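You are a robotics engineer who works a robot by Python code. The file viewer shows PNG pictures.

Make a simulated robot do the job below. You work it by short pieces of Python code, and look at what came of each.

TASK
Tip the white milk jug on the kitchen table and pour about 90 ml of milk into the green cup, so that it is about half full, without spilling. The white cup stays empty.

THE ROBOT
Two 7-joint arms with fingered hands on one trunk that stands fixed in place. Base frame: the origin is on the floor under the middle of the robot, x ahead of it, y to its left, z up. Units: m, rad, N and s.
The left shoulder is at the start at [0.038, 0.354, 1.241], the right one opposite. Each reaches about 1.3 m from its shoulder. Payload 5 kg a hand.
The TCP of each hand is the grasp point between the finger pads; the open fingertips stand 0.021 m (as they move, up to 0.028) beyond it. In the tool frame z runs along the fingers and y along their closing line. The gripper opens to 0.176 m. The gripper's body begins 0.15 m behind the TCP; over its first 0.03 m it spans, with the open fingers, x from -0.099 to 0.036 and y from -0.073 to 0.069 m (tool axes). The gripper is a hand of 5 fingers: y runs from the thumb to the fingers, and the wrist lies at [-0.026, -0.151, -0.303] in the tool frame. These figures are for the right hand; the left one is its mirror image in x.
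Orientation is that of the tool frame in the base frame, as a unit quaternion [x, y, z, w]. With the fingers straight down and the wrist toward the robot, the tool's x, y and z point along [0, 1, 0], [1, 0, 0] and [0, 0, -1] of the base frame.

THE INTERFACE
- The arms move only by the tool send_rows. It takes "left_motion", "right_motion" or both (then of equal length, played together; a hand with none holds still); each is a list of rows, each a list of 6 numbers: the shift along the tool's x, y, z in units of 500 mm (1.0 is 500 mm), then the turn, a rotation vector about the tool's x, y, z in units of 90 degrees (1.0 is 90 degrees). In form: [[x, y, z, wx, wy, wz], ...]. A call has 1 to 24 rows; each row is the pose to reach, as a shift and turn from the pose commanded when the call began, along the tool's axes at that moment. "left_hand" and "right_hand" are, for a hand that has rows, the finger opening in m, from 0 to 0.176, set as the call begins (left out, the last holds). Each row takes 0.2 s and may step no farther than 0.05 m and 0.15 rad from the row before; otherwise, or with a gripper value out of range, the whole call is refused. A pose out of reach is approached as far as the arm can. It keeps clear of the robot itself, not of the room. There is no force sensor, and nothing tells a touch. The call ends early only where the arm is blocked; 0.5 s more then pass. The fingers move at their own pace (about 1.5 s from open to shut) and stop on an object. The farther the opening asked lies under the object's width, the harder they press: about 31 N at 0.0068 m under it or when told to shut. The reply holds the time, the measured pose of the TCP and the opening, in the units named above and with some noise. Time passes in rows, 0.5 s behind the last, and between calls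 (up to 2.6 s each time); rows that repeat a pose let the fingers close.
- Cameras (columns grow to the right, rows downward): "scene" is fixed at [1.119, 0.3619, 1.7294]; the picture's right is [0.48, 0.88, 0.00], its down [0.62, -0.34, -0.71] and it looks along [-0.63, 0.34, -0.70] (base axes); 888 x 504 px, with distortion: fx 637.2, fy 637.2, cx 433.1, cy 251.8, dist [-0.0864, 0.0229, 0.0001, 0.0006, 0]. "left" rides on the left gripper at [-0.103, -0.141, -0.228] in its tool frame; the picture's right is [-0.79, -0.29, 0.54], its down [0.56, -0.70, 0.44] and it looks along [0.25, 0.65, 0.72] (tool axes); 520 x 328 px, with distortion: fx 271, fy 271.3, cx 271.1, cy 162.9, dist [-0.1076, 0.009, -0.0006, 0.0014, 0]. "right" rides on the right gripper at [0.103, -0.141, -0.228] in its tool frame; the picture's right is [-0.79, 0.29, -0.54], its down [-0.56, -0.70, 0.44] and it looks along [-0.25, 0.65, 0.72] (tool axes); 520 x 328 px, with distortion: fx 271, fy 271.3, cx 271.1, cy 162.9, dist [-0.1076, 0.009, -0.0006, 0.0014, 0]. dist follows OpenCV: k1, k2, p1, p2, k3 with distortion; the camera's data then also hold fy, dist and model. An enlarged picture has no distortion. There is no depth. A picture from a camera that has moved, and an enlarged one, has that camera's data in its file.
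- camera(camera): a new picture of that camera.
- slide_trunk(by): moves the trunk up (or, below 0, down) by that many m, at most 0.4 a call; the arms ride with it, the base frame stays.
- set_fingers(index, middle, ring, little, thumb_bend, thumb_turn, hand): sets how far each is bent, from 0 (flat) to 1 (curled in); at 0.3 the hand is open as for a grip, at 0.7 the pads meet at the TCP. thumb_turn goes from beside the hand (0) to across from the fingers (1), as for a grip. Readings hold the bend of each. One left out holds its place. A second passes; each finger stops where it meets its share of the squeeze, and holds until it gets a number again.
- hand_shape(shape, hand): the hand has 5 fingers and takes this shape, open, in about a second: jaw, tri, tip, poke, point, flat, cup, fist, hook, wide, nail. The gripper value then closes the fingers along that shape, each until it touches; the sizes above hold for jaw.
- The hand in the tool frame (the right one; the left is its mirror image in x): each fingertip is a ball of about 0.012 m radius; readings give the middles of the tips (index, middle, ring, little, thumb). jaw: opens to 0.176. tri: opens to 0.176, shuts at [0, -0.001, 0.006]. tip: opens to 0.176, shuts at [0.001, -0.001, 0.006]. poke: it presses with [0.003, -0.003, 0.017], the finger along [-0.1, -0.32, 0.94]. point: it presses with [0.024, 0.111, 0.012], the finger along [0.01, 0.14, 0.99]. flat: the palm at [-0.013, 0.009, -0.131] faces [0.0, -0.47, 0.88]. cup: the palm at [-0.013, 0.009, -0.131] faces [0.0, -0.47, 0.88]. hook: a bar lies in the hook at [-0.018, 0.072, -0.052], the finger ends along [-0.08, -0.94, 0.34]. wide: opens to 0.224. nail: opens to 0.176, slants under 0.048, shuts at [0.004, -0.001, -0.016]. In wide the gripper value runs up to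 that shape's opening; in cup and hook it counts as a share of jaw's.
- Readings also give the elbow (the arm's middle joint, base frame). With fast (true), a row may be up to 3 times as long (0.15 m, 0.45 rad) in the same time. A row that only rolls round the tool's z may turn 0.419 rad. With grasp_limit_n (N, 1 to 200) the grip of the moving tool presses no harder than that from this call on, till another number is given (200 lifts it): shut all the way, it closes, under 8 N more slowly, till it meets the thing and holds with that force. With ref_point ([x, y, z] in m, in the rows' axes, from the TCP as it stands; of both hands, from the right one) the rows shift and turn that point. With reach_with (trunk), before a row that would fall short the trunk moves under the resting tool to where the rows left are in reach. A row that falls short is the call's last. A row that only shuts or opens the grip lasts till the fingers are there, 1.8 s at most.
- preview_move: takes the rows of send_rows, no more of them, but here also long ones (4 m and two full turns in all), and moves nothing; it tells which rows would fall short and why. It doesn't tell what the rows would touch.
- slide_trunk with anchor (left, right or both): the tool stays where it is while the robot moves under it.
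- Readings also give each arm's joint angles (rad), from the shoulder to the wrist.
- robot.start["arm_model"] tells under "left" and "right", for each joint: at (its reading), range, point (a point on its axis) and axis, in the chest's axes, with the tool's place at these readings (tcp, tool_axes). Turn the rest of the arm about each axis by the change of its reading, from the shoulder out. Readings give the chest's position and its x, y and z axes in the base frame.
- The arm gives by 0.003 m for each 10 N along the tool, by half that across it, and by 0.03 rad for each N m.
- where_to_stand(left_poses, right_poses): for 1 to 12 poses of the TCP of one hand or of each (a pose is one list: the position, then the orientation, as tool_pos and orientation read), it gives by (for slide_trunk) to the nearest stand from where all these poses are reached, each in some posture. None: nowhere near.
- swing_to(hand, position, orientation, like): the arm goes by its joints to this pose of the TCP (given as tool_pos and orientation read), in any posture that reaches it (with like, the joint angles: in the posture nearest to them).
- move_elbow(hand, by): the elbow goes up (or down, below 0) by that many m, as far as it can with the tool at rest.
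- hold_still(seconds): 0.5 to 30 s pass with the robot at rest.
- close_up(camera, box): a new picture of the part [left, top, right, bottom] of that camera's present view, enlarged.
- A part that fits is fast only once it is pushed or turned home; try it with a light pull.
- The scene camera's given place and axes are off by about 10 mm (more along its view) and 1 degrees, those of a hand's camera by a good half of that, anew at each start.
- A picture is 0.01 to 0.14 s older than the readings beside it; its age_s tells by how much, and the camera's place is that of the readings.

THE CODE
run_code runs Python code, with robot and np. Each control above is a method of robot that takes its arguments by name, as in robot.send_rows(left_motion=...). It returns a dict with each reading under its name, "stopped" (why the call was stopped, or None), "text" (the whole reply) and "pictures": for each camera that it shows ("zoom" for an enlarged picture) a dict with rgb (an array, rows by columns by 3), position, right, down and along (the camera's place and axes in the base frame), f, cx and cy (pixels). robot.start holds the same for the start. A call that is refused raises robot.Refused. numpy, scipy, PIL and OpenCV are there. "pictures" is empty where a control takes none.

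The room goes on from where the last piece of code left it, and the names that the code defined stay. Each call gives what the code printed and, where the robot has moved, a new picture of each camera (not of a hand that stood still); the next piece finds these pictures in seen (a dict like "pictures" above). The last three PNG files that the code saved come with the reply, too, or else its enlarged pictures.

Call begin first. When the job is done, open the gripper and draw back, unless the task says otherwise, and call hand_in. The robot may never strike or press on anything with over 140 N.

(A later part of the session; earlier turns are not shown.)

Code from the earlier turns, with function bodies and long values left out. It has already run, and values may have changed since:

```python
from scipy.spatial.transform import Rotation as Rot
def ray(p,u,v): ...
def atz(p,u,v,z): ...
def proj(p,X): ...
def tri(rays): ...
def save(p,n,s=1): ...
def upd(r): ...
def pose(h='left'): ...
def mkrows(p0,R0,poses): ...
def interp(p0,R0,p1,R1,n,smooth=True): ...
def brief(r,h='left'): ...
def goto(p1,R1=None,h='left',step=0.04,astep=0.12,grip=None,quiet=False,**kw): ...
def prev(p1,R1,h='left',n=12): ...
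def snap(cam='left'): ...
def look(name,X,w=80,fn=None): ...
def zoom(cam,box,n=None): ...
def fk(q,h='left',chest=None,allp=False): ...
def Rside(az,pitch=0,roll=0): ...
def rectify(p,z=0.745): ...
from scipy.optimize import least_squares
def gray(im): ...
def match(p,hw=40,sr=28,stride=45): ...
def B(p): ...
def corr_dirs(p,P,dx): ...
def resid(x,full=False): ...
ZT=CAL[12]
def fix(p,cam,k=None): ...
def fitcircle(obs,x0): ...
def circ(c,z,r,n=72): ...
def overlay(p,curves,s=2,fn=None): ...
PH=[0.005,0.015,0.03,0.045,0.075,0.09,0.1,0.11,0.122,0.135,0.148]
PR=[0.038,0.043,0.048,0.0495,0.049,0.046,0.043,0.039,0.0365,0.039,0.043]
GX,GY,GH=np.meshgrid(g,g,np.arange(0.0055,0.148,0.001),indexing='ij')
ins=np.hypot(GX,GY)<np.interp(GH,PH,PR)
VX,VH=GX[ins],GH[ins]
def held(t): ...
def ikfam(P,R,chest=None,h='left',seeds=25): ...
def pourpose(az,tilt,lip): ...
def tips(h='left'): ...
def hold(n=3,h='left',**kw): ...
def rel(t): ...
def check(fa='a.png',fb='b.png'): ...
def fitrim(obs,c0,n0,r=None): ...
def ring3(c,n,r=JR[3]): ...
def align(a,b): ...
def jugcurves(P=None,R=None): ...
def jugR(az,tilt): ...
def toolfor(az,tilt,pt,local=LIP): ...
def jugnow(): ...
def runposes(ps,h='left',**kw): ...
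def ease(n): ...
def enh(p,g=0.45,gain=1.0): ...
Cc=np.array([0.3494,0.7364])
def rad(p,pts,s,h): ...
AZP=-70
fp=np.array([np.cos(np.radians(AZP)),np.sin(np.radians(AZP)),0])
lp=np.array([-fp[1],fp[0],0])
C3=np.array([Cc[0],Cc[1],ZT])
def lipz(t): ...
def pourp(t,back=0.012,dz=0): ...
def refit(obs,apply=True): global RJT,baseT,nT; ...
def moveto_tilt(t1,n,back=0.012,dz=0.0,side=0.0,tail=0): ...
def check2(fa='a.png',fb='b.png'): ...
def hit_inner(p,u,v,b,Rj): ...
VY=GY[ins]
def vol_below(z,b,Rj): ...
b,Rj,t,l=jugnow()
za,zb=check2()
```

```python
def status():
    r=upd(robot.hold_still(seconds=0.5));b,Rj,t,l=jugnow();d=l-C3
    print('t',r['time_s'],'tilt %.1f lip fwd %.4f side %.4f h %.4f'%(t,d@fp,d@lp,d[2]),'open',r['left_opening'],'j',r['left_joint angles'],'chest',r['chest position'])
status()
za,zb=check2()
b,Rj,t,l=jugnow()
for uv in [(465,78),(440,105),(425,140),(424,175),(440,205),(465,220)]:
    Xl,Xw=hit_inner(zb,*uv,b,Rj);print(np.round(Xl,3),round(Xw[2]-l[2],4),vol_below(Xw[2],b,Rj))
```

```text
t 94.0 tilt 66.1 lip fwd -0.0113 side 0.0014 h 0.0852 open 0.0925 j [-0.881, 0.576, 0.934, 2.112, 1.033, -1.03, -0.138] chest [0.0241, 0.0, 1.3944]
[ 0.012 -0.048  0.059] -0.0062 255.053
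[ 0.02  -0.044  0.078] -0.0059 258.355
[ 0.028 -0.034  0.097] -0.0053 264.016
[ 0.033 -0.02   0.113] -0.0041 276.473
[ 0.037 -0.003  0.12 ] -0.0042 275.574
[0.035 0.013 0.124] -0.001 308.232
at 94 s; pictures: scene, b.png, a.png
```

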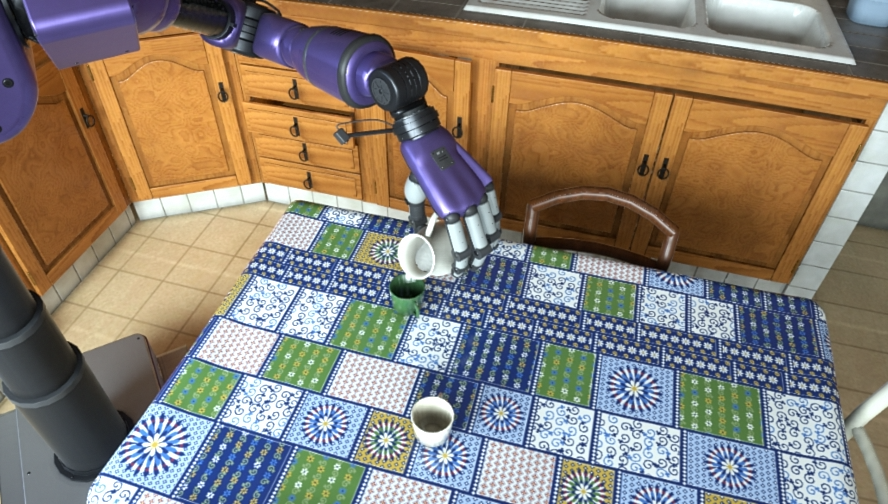

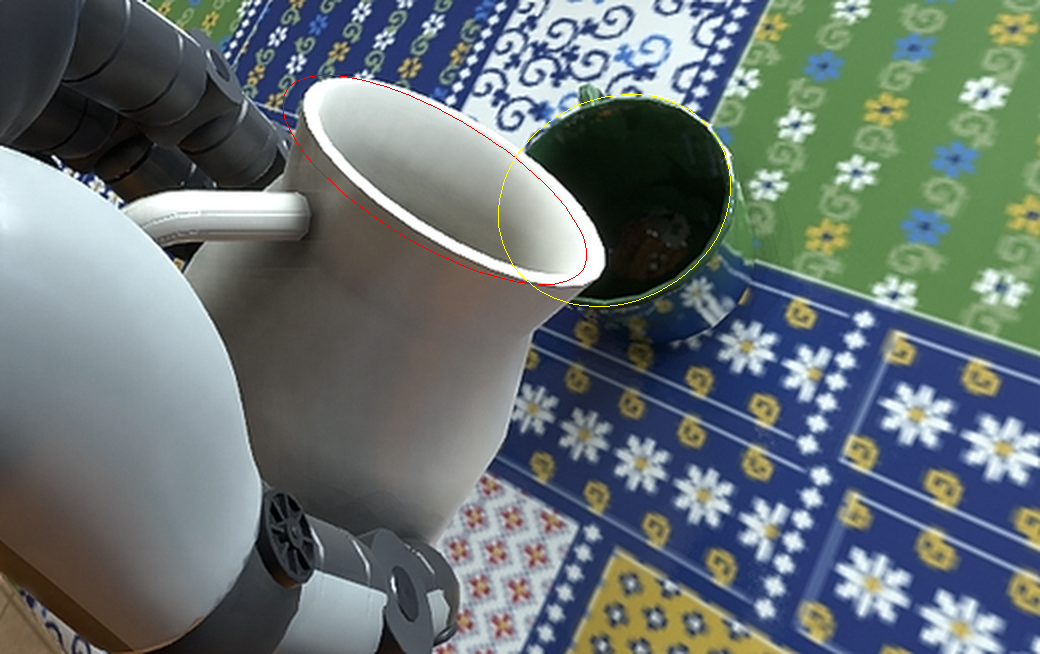

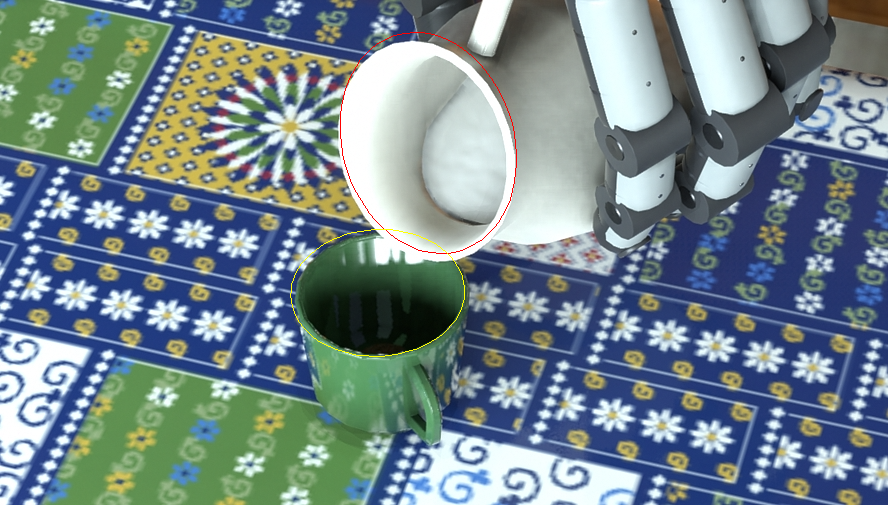

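```python
b,Rj,t,l=jugnow();n0=Rj.apply([0,0,1.])
c,n,e=fitrim([(za,[(299,110),(310,86),(340,76),(400,88),(470,120),(540,168),(585,215),(606,255),(592,282),(555,289),(490,272),(420,236),(350,180),(312,138)],2),(zb,[(341,130),(348,85),(375,52),(415,41),(460,55),(495,95),(514,150),(512,200),(490,243),(450,261),(390,240),(355,190)],1)],b+n0*0.1483,n0)
def lipof(c,n):
    d=np.array([0,0,-1.]);d=d-n*(d@n);d/=np.linalg.norm(d);return c+d*0.0445
l2=lipof(c,n);d=l2-C3;print(e,'tilt',np.degrees(np.arccos(n[2])),'az',np.degrees(np.arctan2(n[1],n[0])),'lip',d@fp,d@lp,d[2])
```

```text
[-0.3 -0.3  0.6  0.5  0.4  0.7  1.2  2.7  2.2  1.2  0.2 -0.5 -1.3 -0.9
 -0.9  0.7  1.   0.8  1.4  0.9  1.   1.3  1.7  0.3 -1.4 -2.2] tilt 65.72443061553938 az -70.15214906023965 lip -0.009243476286408255 0.001562567606646065 0.08157579889715427
at 94 s; pictures: none, as the robot has not moved
```

```python
P,R=pose();LT=R.inv().apply(l2-P)
CUM=[0.0]
def tip(dt,n,shift=(0,0,0),tail=0):
    P,R=pose();L=P+R.apply(LT);sh=fp*shift[0]+lp*shift[1]+np.array([0,0,shift[2]]);ps=[]
    for s in ease(n):
        Q=Rot.from_rotvec(lp*np.radians(dt*s));ps.append((L+Q.apply(P-L)+sh*s,Q*R))
    ps+=[ps[-1]]*tail;r=runposes(ps);CUM[0]+=dt
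    b,Rj,t,l=jugnow();P,R=pose();d=P+R.apply(LT)-C3
    print('t',r['time_s'],'cmd %.1f tilt %.1f lip fwd %.4f side %.4f h %.4f'%(66+CUM[0],t,d@fp,d@lp,d[2]),'open',r['left_opening'])
def pics(fa='a.png',fb='b.png'):
    zs=fix(zoom('scene',[345,235,493,319],fa),'scene')
    z=fix(zoom('left',[270,110,420,215],fb),'left') if fb else None
    return z,zs
tip(3.5,8,(0.003,-0.001,0),tail=3)
za,zb=pics()
```

```text
t 96.2 cmd 69.5 tilt 69.5 lip fwd -0.0045 side -0.0016 h 0.0813 open 0.0925
at 97 s; pictures: scene, left, a.png, b.png
```

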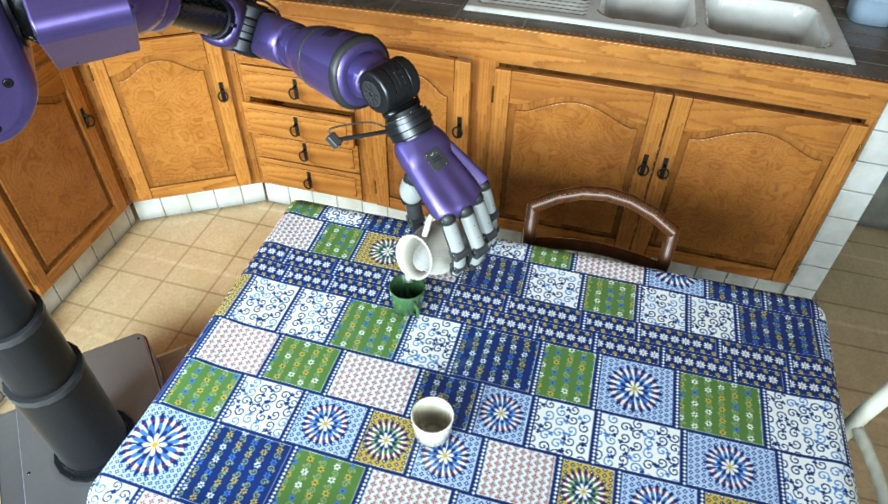

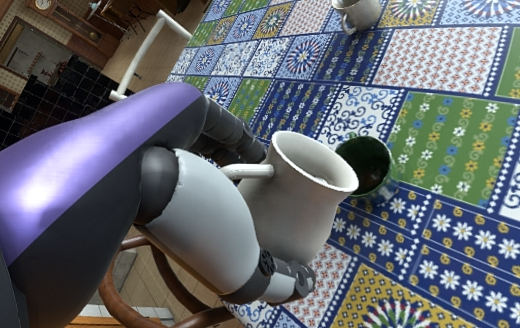

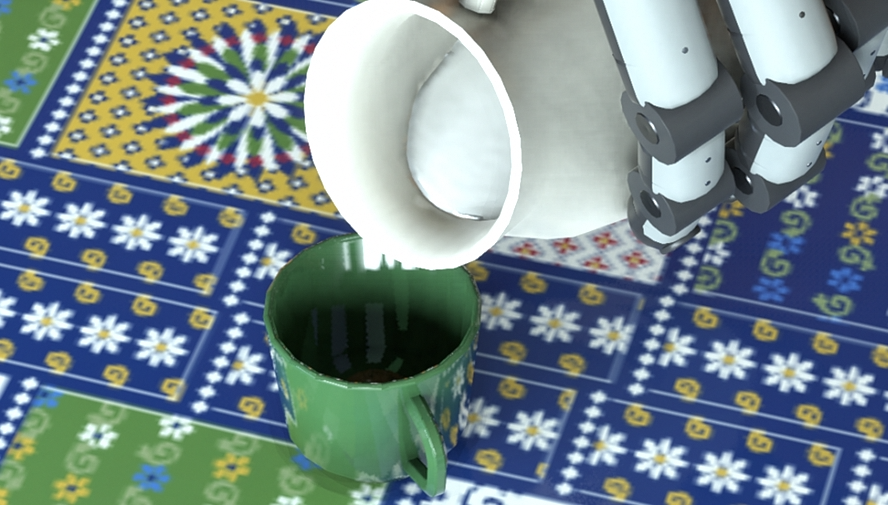

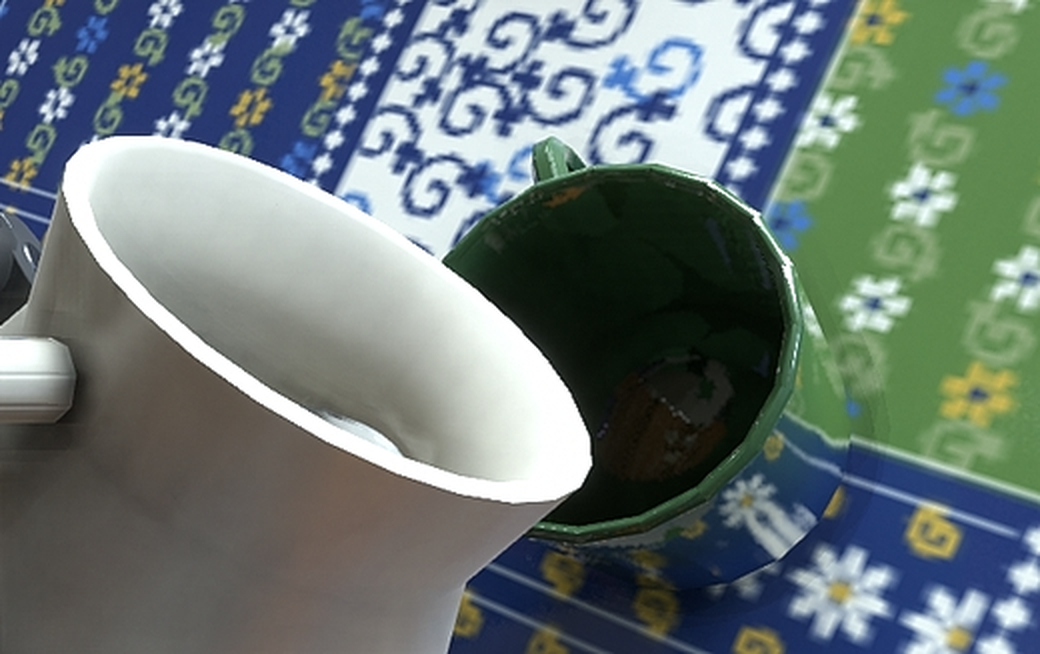

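```python
tip(2.5,6,(-0.001,0.001,0),tail=3)
za,zb=pics()
```

```text
t 98.4 cmd 72.0 tilt 72.0 lip fwd -0.0078 side 0.0005 h 0.0812 open 0.0925
at 99 s; pictures: scene, left, a.png, b.png
```

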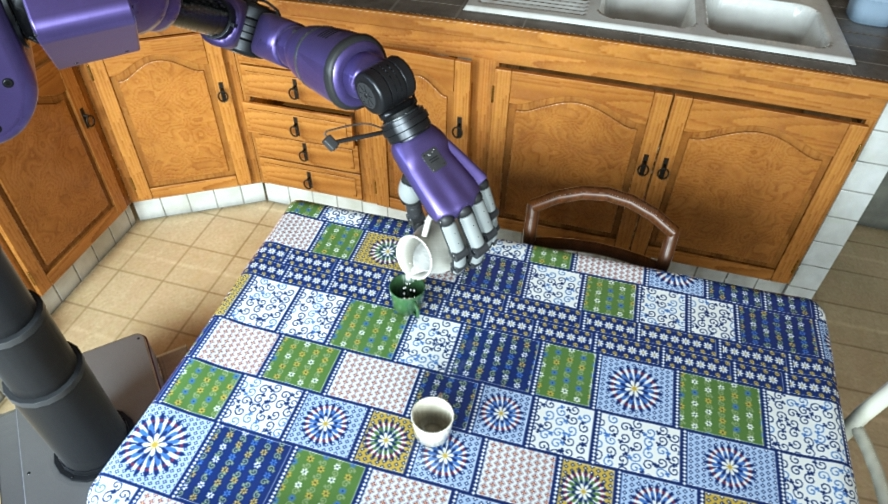

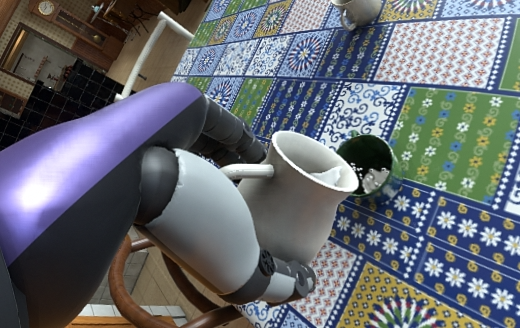

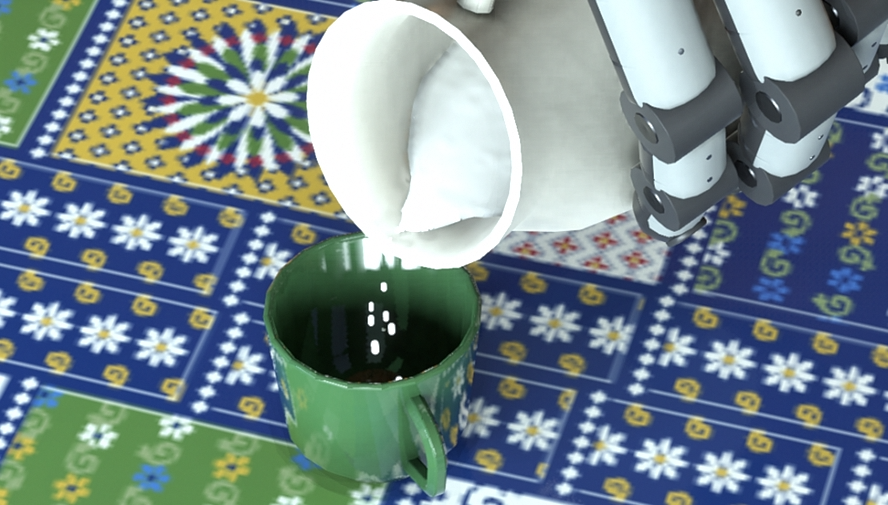

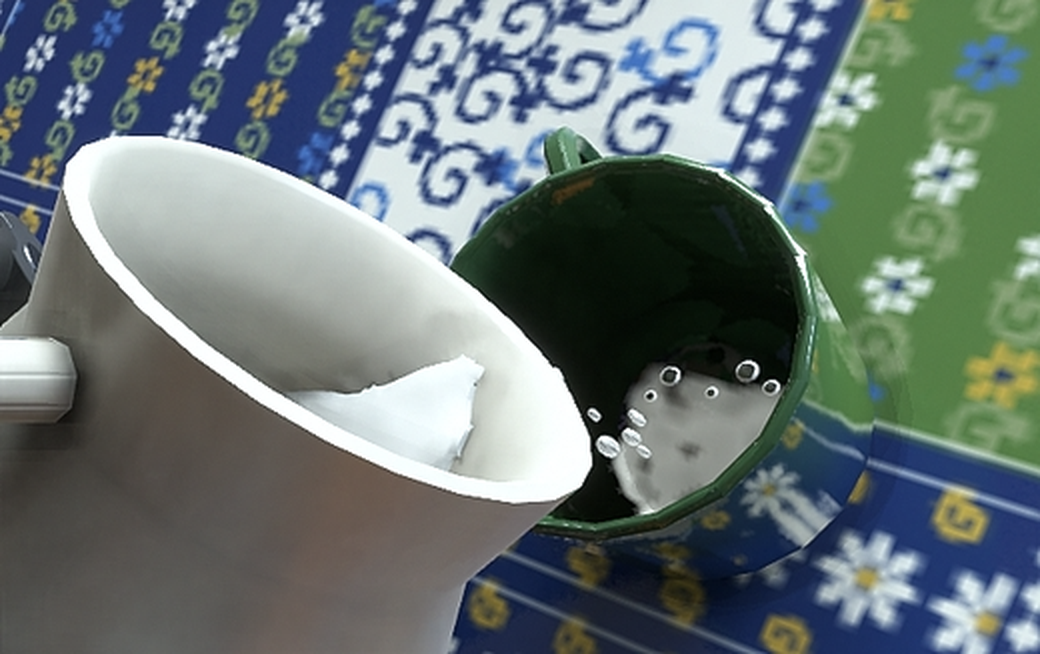

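```python
tip(2.0,6,(0,0,-0.001),tail=4)
za,zb=pics()
```

```text
t 103.3 cmd 74.0 tilt 74.0 lip fwd -0.0067 side 0.0024 h 0.0809 open 0.0925
at 104 s; pictures: scene, a.png, b.png
```

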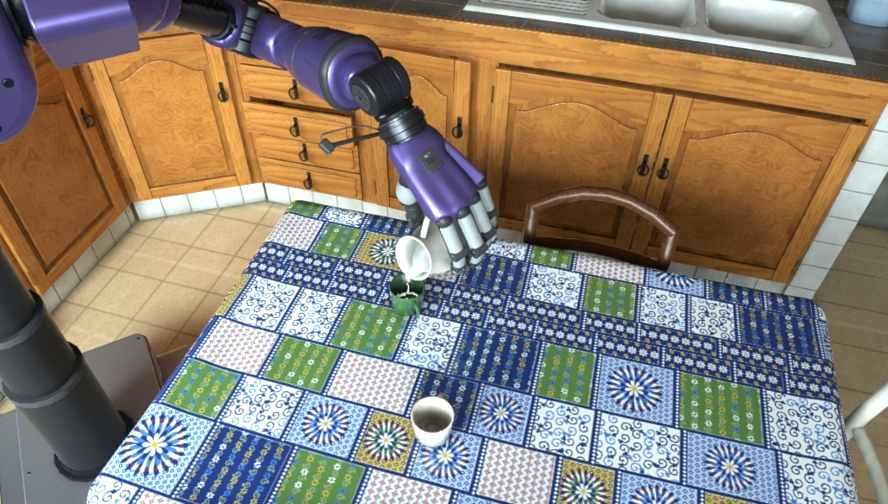

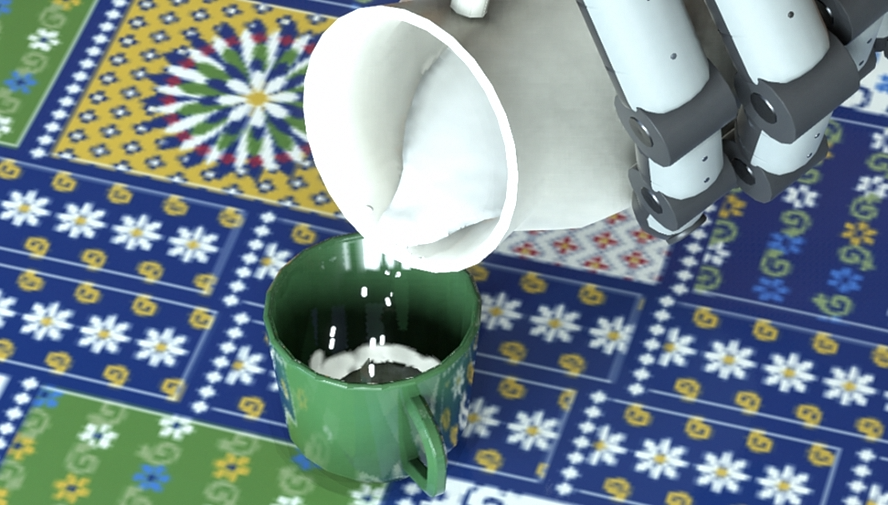

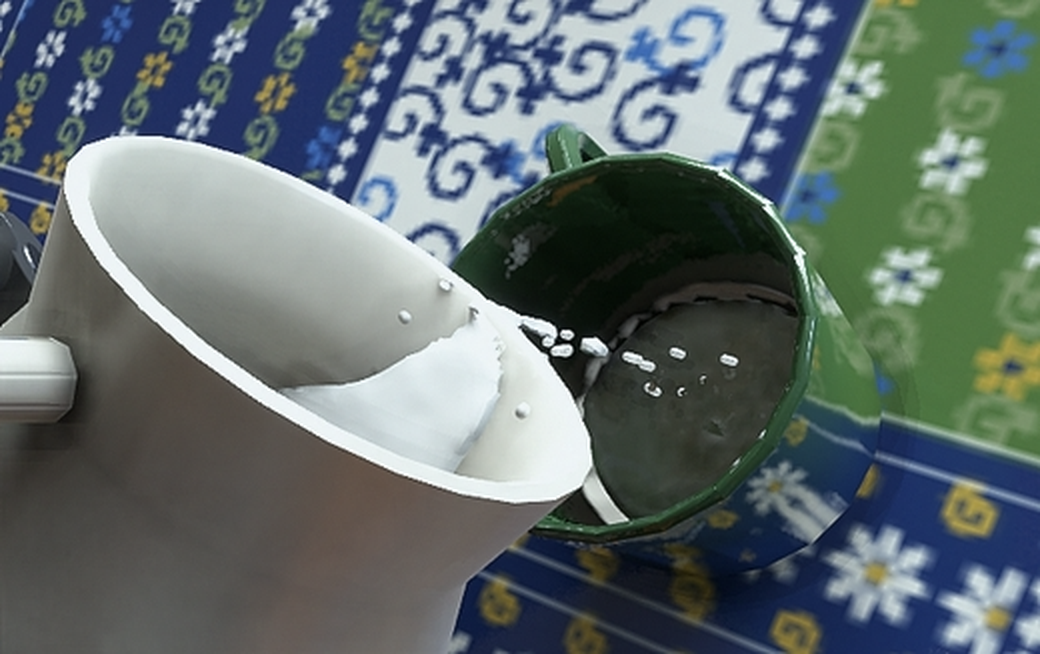

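```python
rimpts=[(264,318),(272,282),(298,254),(332,237),(470,268),(481,300),(476,335),(452,366),(410,385),(370,389),(325,381),(290,362),(270,340)]
def f(x): return [np.hypot(*(atz(zb,u,v,ZT+0.0615)[:2]-x[:2]))-x[2] for u,v in rimpts]
s_=least_squares(f,[0.35,0.736,0.035]);CS=s_.x[:2];print(s_.x,np.round(s_.fun*1000,1))
def rin(h): return np.interp(h,[0.007,0.062],[0.0295,0.0337])
def cupvol(h):
    hh=np.linspace(0.0065,h,200);return float(np.trapezoid(np.pi*rin(hh)**2,hh)*1e6)
print([(h,round(cupvol(h))) for h in (0.015,0.02,0.025,0.03,0.033,0.036,0.037,0.04,0.062)])
def level(p,u,v,C):
    hs=np.arange(0.061,0.0,-0.0002);d=np.array([np.hypot(*(atz(p,u,v,ZT+h)[:2]-C))-rin(h) for h in hs]);k=np.argmax(d>0);return hs[k]
def arc(C,h,a0,a1):
    t=np.radians(np.linspace(a0,a1,20));return np.stack([C[0]+rin(h)*np.cos(t),C[1]+rin(h)*np.sin(t),np.full(20,ZT+h)],1)
def pics2():
    zs=fix(zoom('scene',[345,235,493,319]),'scene');z=fix(zoom('left',[300,115,420,205]),'left')
    overlay(zs,[(arc(CS,h,80,230),col) for h,col in ((0.02,'cyan'),(0.03,'yellow'),(0.037,'red'))],2).crop((420,380,1100,1010)).save('a.png')
    save(z,'b.png',2);return z,zs
print([level(zb,*uv,CS) for uv in [(350,352),(380,344),(410,348)]])
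r=upd(robot.hold_still(seconds=1.0));print(r['time_s'])
za,zb=pics2()
```

```text
[0.35142549 0.73783064 0.03577587] [ 0.2  0.1 -0.1 -0.1  0.4 -0.5 -0.2  0.6  0.2 -0.3 -0.5 -0.2  0.4]
[(0.015, 24), (0.02, 38), (0.025, 53), (0.03, 68), (0.033, 77), (0.036, 87), (0.037, 90), (0.04, 100), (0.062, 174)]
[np.float64(0.009800000000000308), np.float64(0.011600000000000298), np.float64(0.011600000000000298)]
107.7
at 108 s; pictures: scene, a.png, b.png
```

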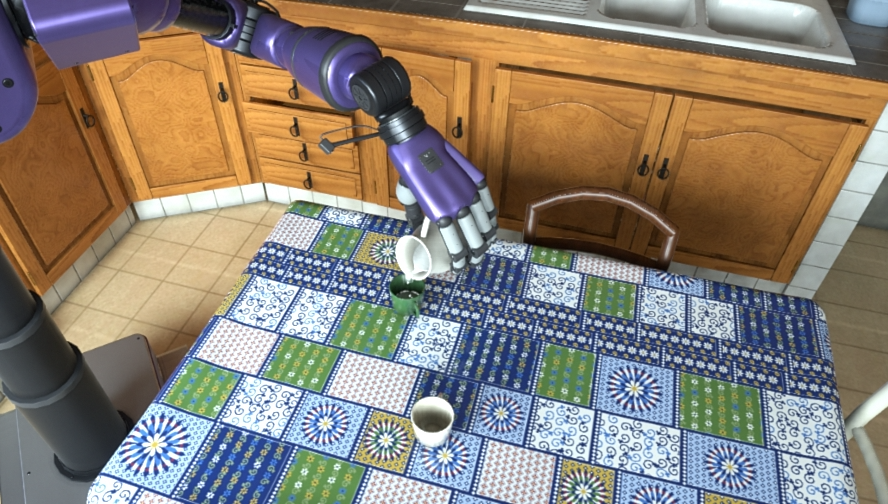

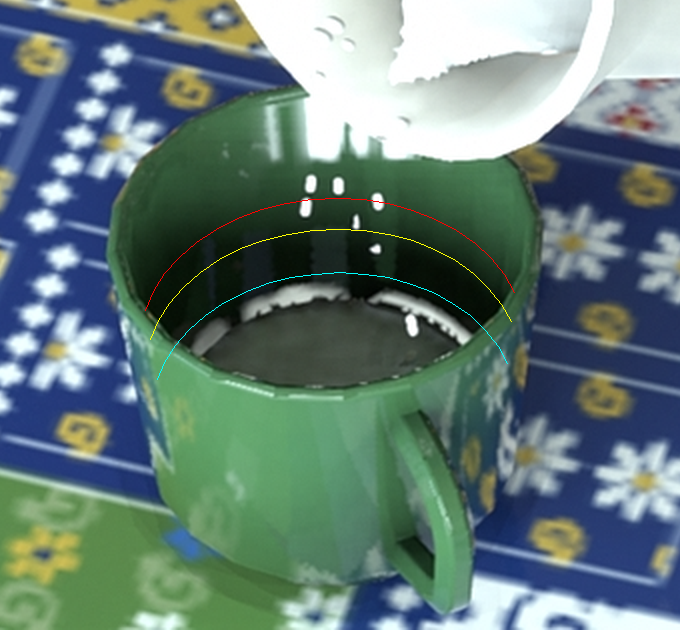

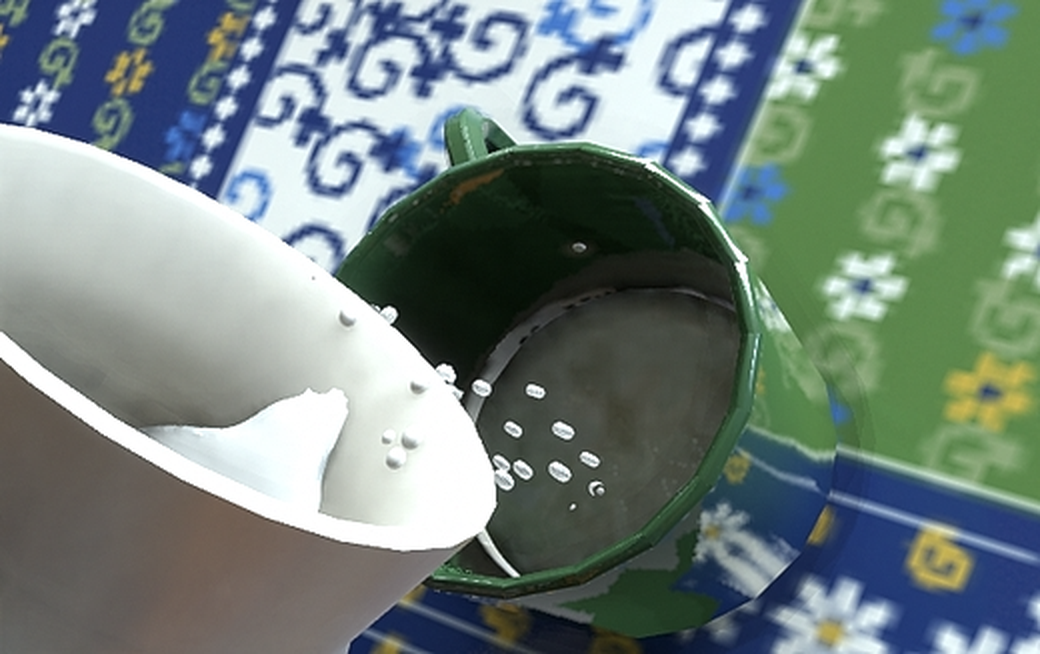

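```python
tip(2.0,6,(0,-0.001,-0.002),tail=6)
za,zb=pics2()
```

```text
t 113.3 cmd 76.0 tilt 76.3 lip fwd -0.0076 side -0.0007 h 0.0777 open 0.0923
at 114 s; pictures: scene, a.png, b.png
```

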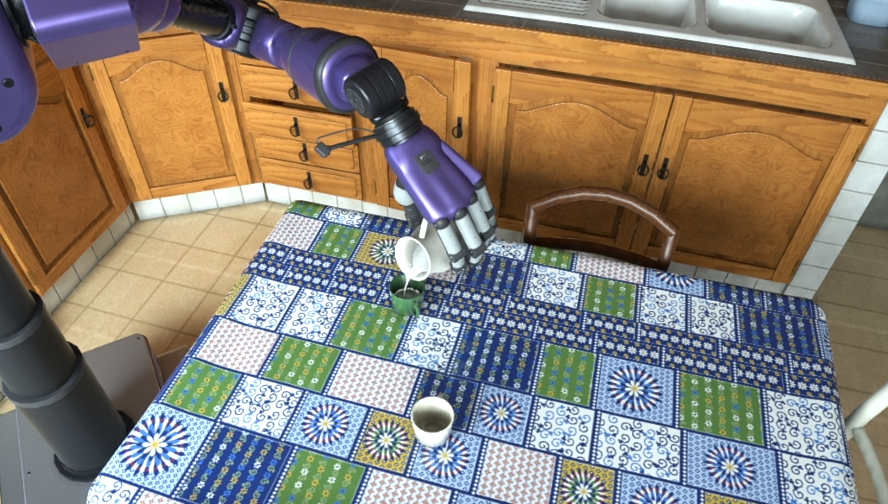

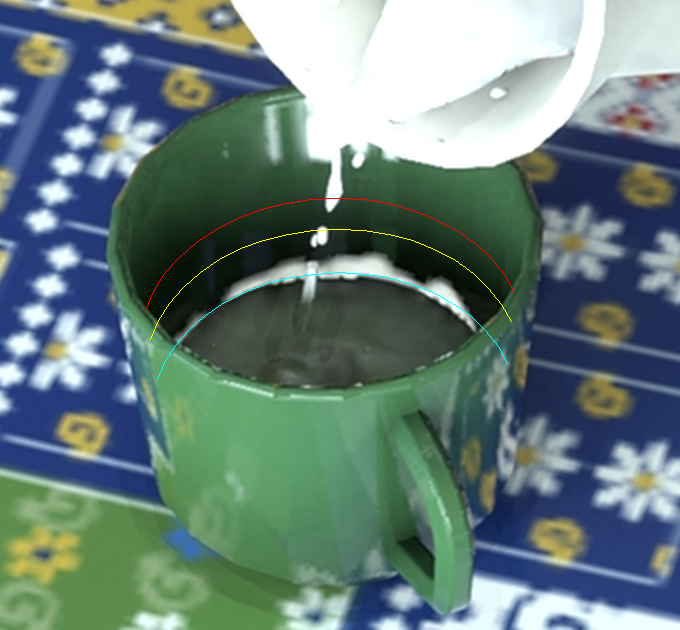

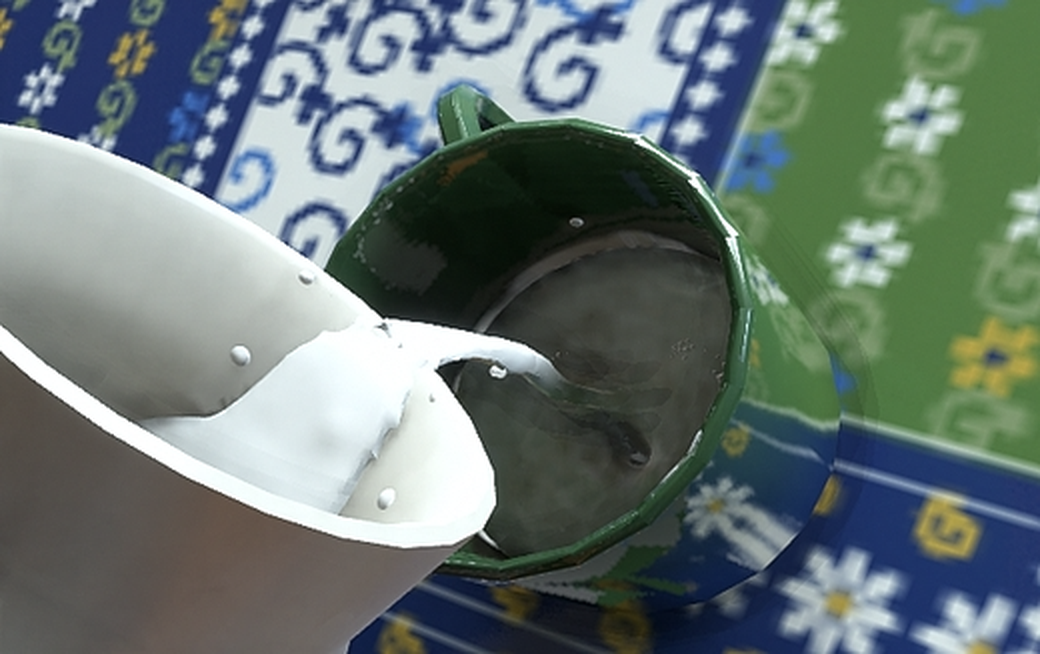

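```python
r=upd(robot.hold_still(seconds=0.5));print(r['time_s'])
za,zb=pics2()
```

```text
117.0
at 117 s; pictures: scene, a.png, b.png
```

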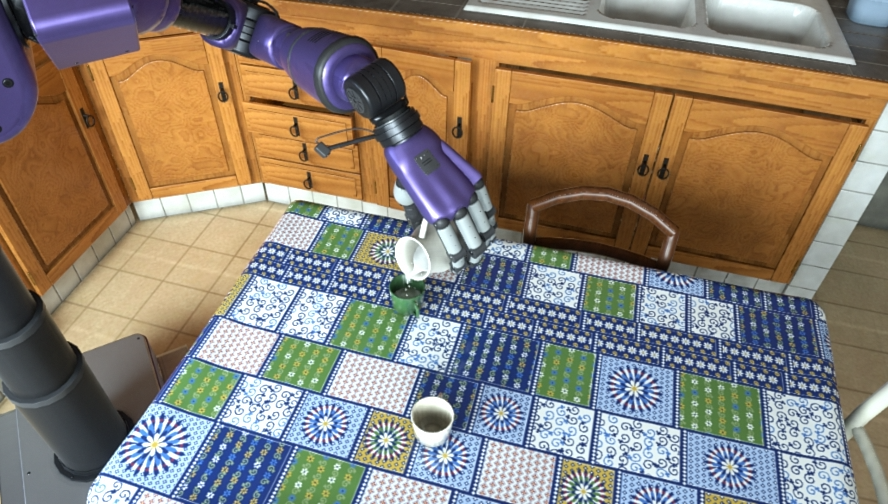

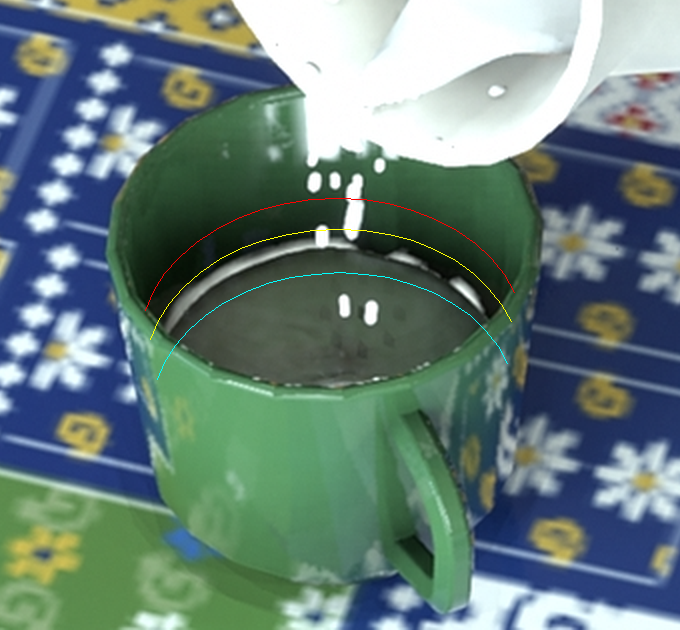

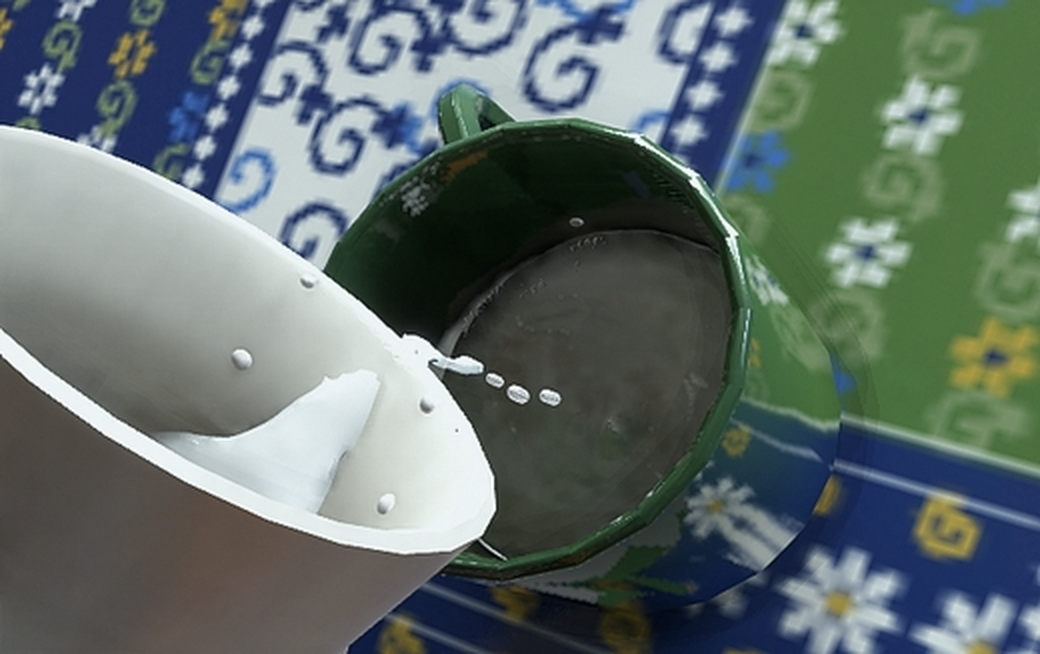

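```python
tip(1.4,4,(0,0.0005,0),tail=14)
zm=fix(zoom('scene',[345,235,493,319],'c.png'),'scene')
tip(-5.0,5,(0,0,0.002),tail=8)
za,zb=pics2()
```

```text
t 124.2 cmd 77.4 tilt 77.9 lip fwd -0.0066 side -0.0003 h 0.0785 open 0.0923
t 127.3 cmd 72.4 tilt 72.7 lip fwd -0.0056 side 0.0011 h 0.0796 open 0.0925
at 127 s; pictures: scene, left, c.png, a.png, b.png
```

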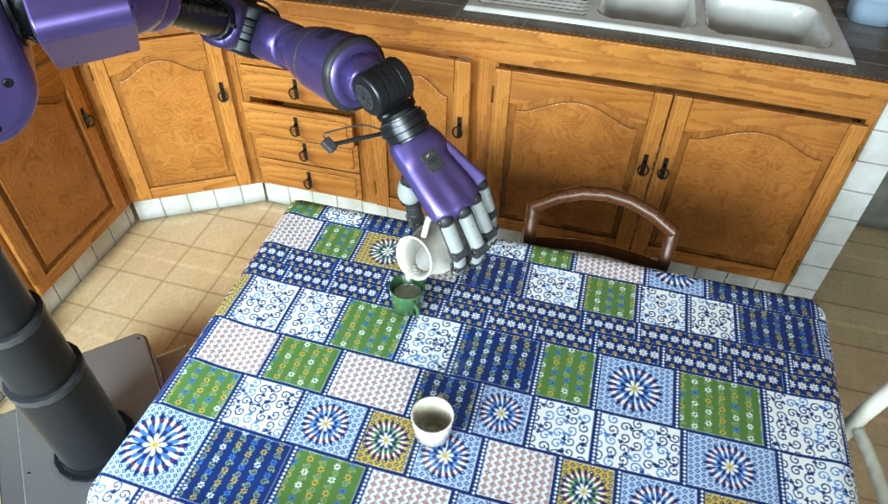

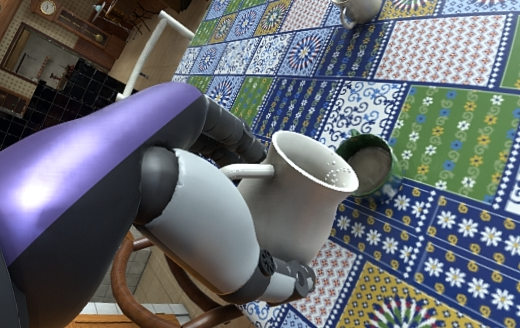

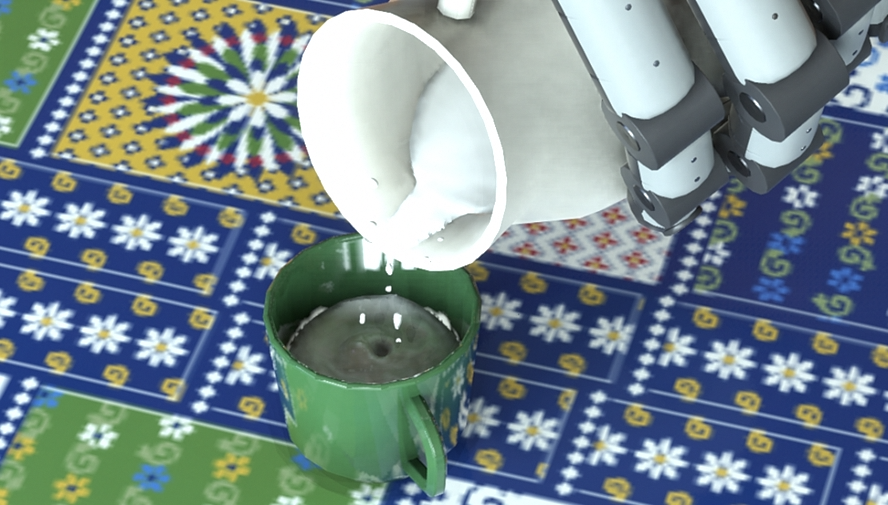

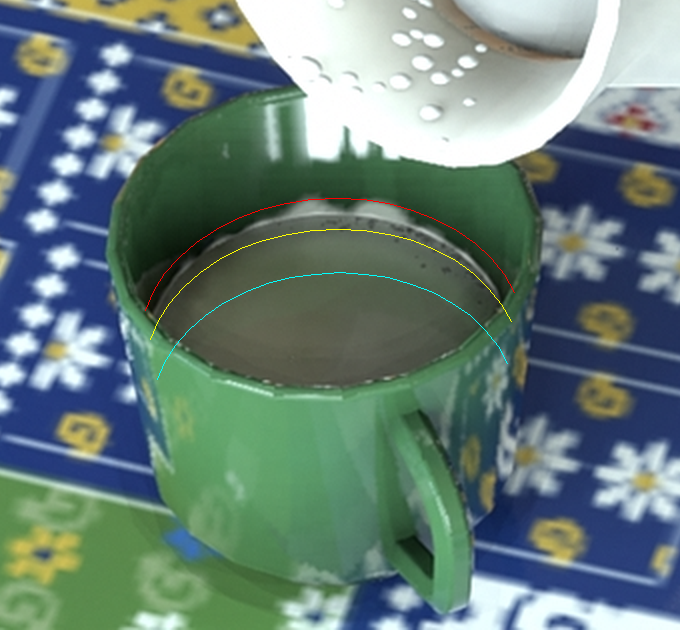

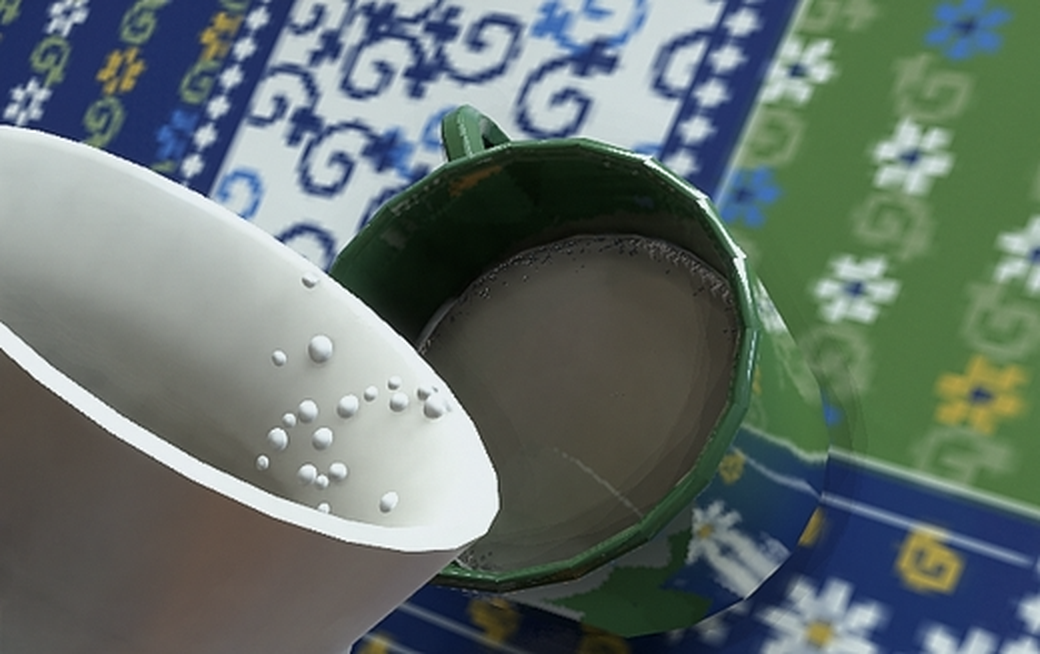

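```python
def rimfit(p,pts,s):
    def f(x): return [np.hypot(*(atz(p,u/s,v/s,ZT+0.0615)[:2]-x[:2]))-x[2] for u,v in pts]
    s_=least_squares(f,[0.35,0.736,0.035]);return s_.x,np.round(s_.fun*1000,1)
x,e=rimfit(za,[(332,262),(378,208),(440,167),(510,142),(582,138),(655,158),(712,200),(748,258),(762,328),(752,400),(722,472),(660,535),(585,575),(500,592),(440,585)],2);print(x,e)
lv=[level(za,u/2,v/2,x[:2]) for u,v in [(430,330),(460,292),(520,252),(600,234),(680,248),(728,288)]];print(np.round(lv,4),[round(cupvol(h)) for h in lv])
lv=[level(zb,(u+420)/2,(v+380)/2,CS) for u,v in [(180,272),(230,234),(290,217),(340,213),(400,221),(450,243),(490,278)]];print(np.round(lv,4),[round(cupvol(h)) for h in lv])
zj=fix(zoom('scene',[375,225,460,290],'a.png'),'scene')
zoom('left',[325,130,405,200],'b.png');
```

```text
[0.3477272  0.7363381  0.03585184] [ 0.3  0.3 -0.1 -0.2 -0.2 -0.1 -0.1 -0.1 -0.   0.   0.6  0.2 -0.2 -0.2
 -0.3]
[0.0338 0.0342 0.0338 0.0324 0.0302 0.0194] [80, 81, 80, 75, 69, 36]
[0.0336 0.0342 0.0336 0.0336 0.0336 0.0332 0.0324] [79, 81, 79, 79, 79, 78, 75]
at 127 s; pictures: a.png, b.png
```

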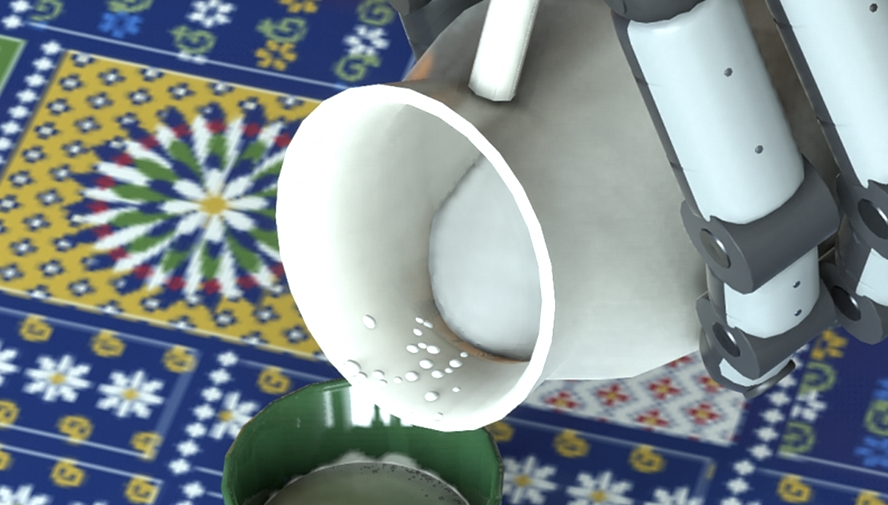

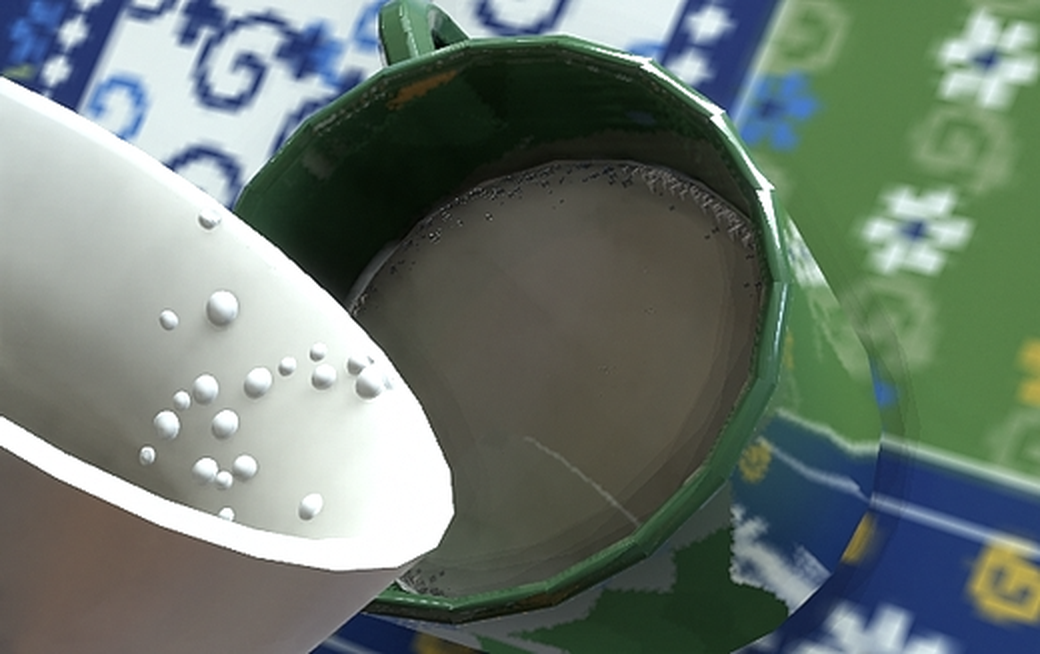

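```python
tip(5.4,8,(-0.001,-0.001,-0.001),tail=9)
zm=fix(zoom('scene',[345,235,493,319],'c.png'),'scene')
tip(-5.4,5,(0,0,0.001),tail=10)
za,zb=pics2()
```

```text
t 130.8 cmd 77.8 tilt 78.2 lip fwd -0.0075 side -0.0006 h 0.0781 open 0.0922
t 134.3 cmd 72.4 tilt 72.9 lip fwd -0.0080 side -0.0014 h 0.0799 open 0.0922
at 134 s; pictures: scene, c.png, a.png, b.png
```

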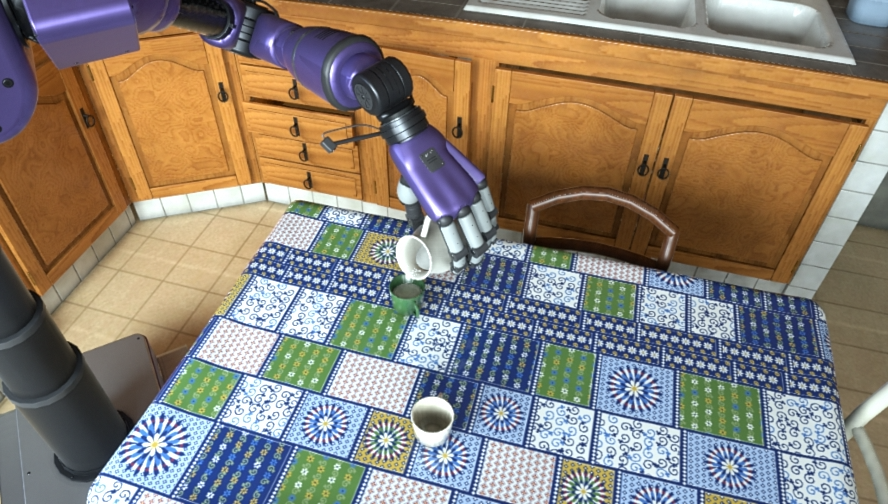

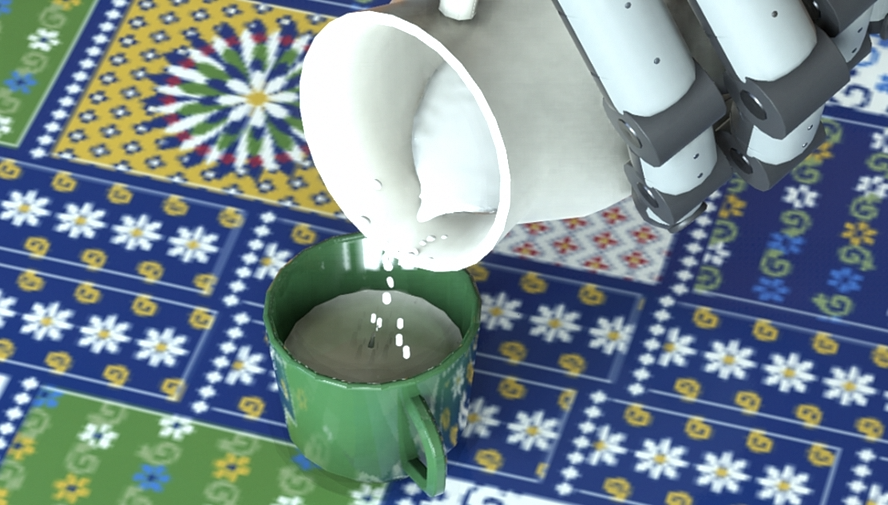

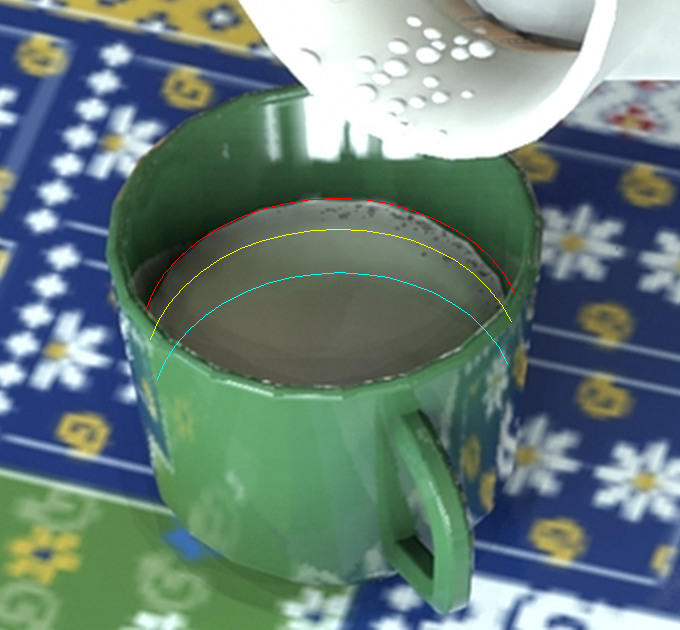

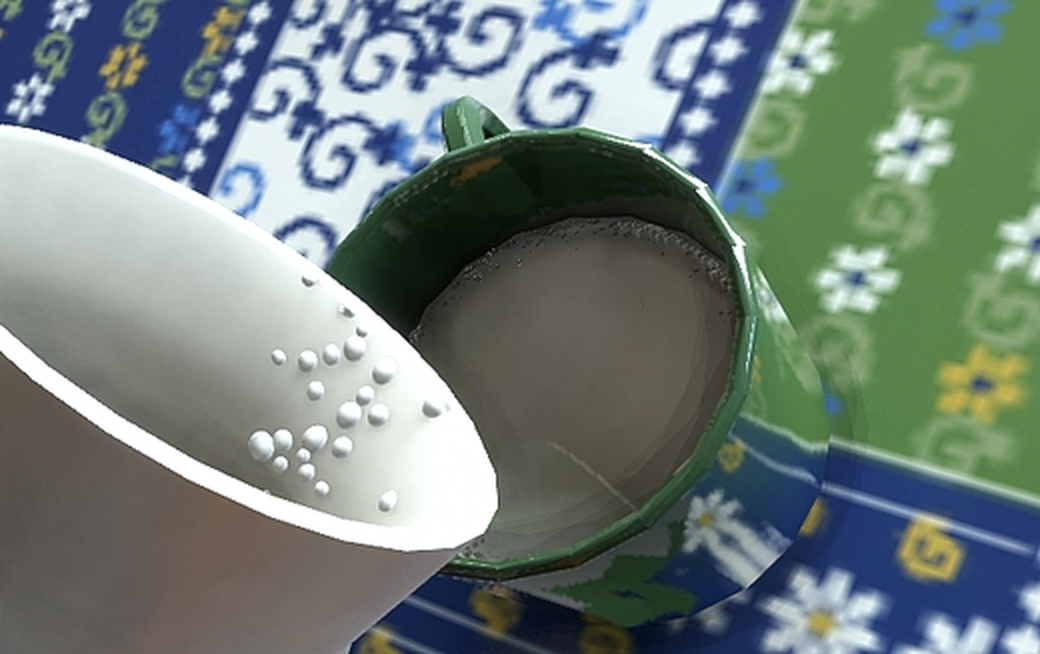

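```python
r=moveto_tilt(58,12,dz=0.008,back=0.009,tail=2)
r=moveto_tilt(35,16,dz=0.03,back=0.012,tail=5)
za,zb=check()
```

```text
t 137.2 tilt 57.9 lip fwd -0.0096 side 0.0010 h 0.1040 open 0.0921 j [-0.876, 0.583, 0.972, 2.028, 1.236, -1.03, -0.218] elb [-0.2734, 0.6559, 1.1312]
t 141.5 tilt 34.9 lip fwd -0.0127 side -0.0008 h 0.1701 open 0.092 j [-0.785, 0.581, 1.047, 1.787, 1.693, -1.185, -0.394] elb [-0.2498, 0.6584, 1.1041]
at 142 s; pictures: scene, left, b.png, a.png
```

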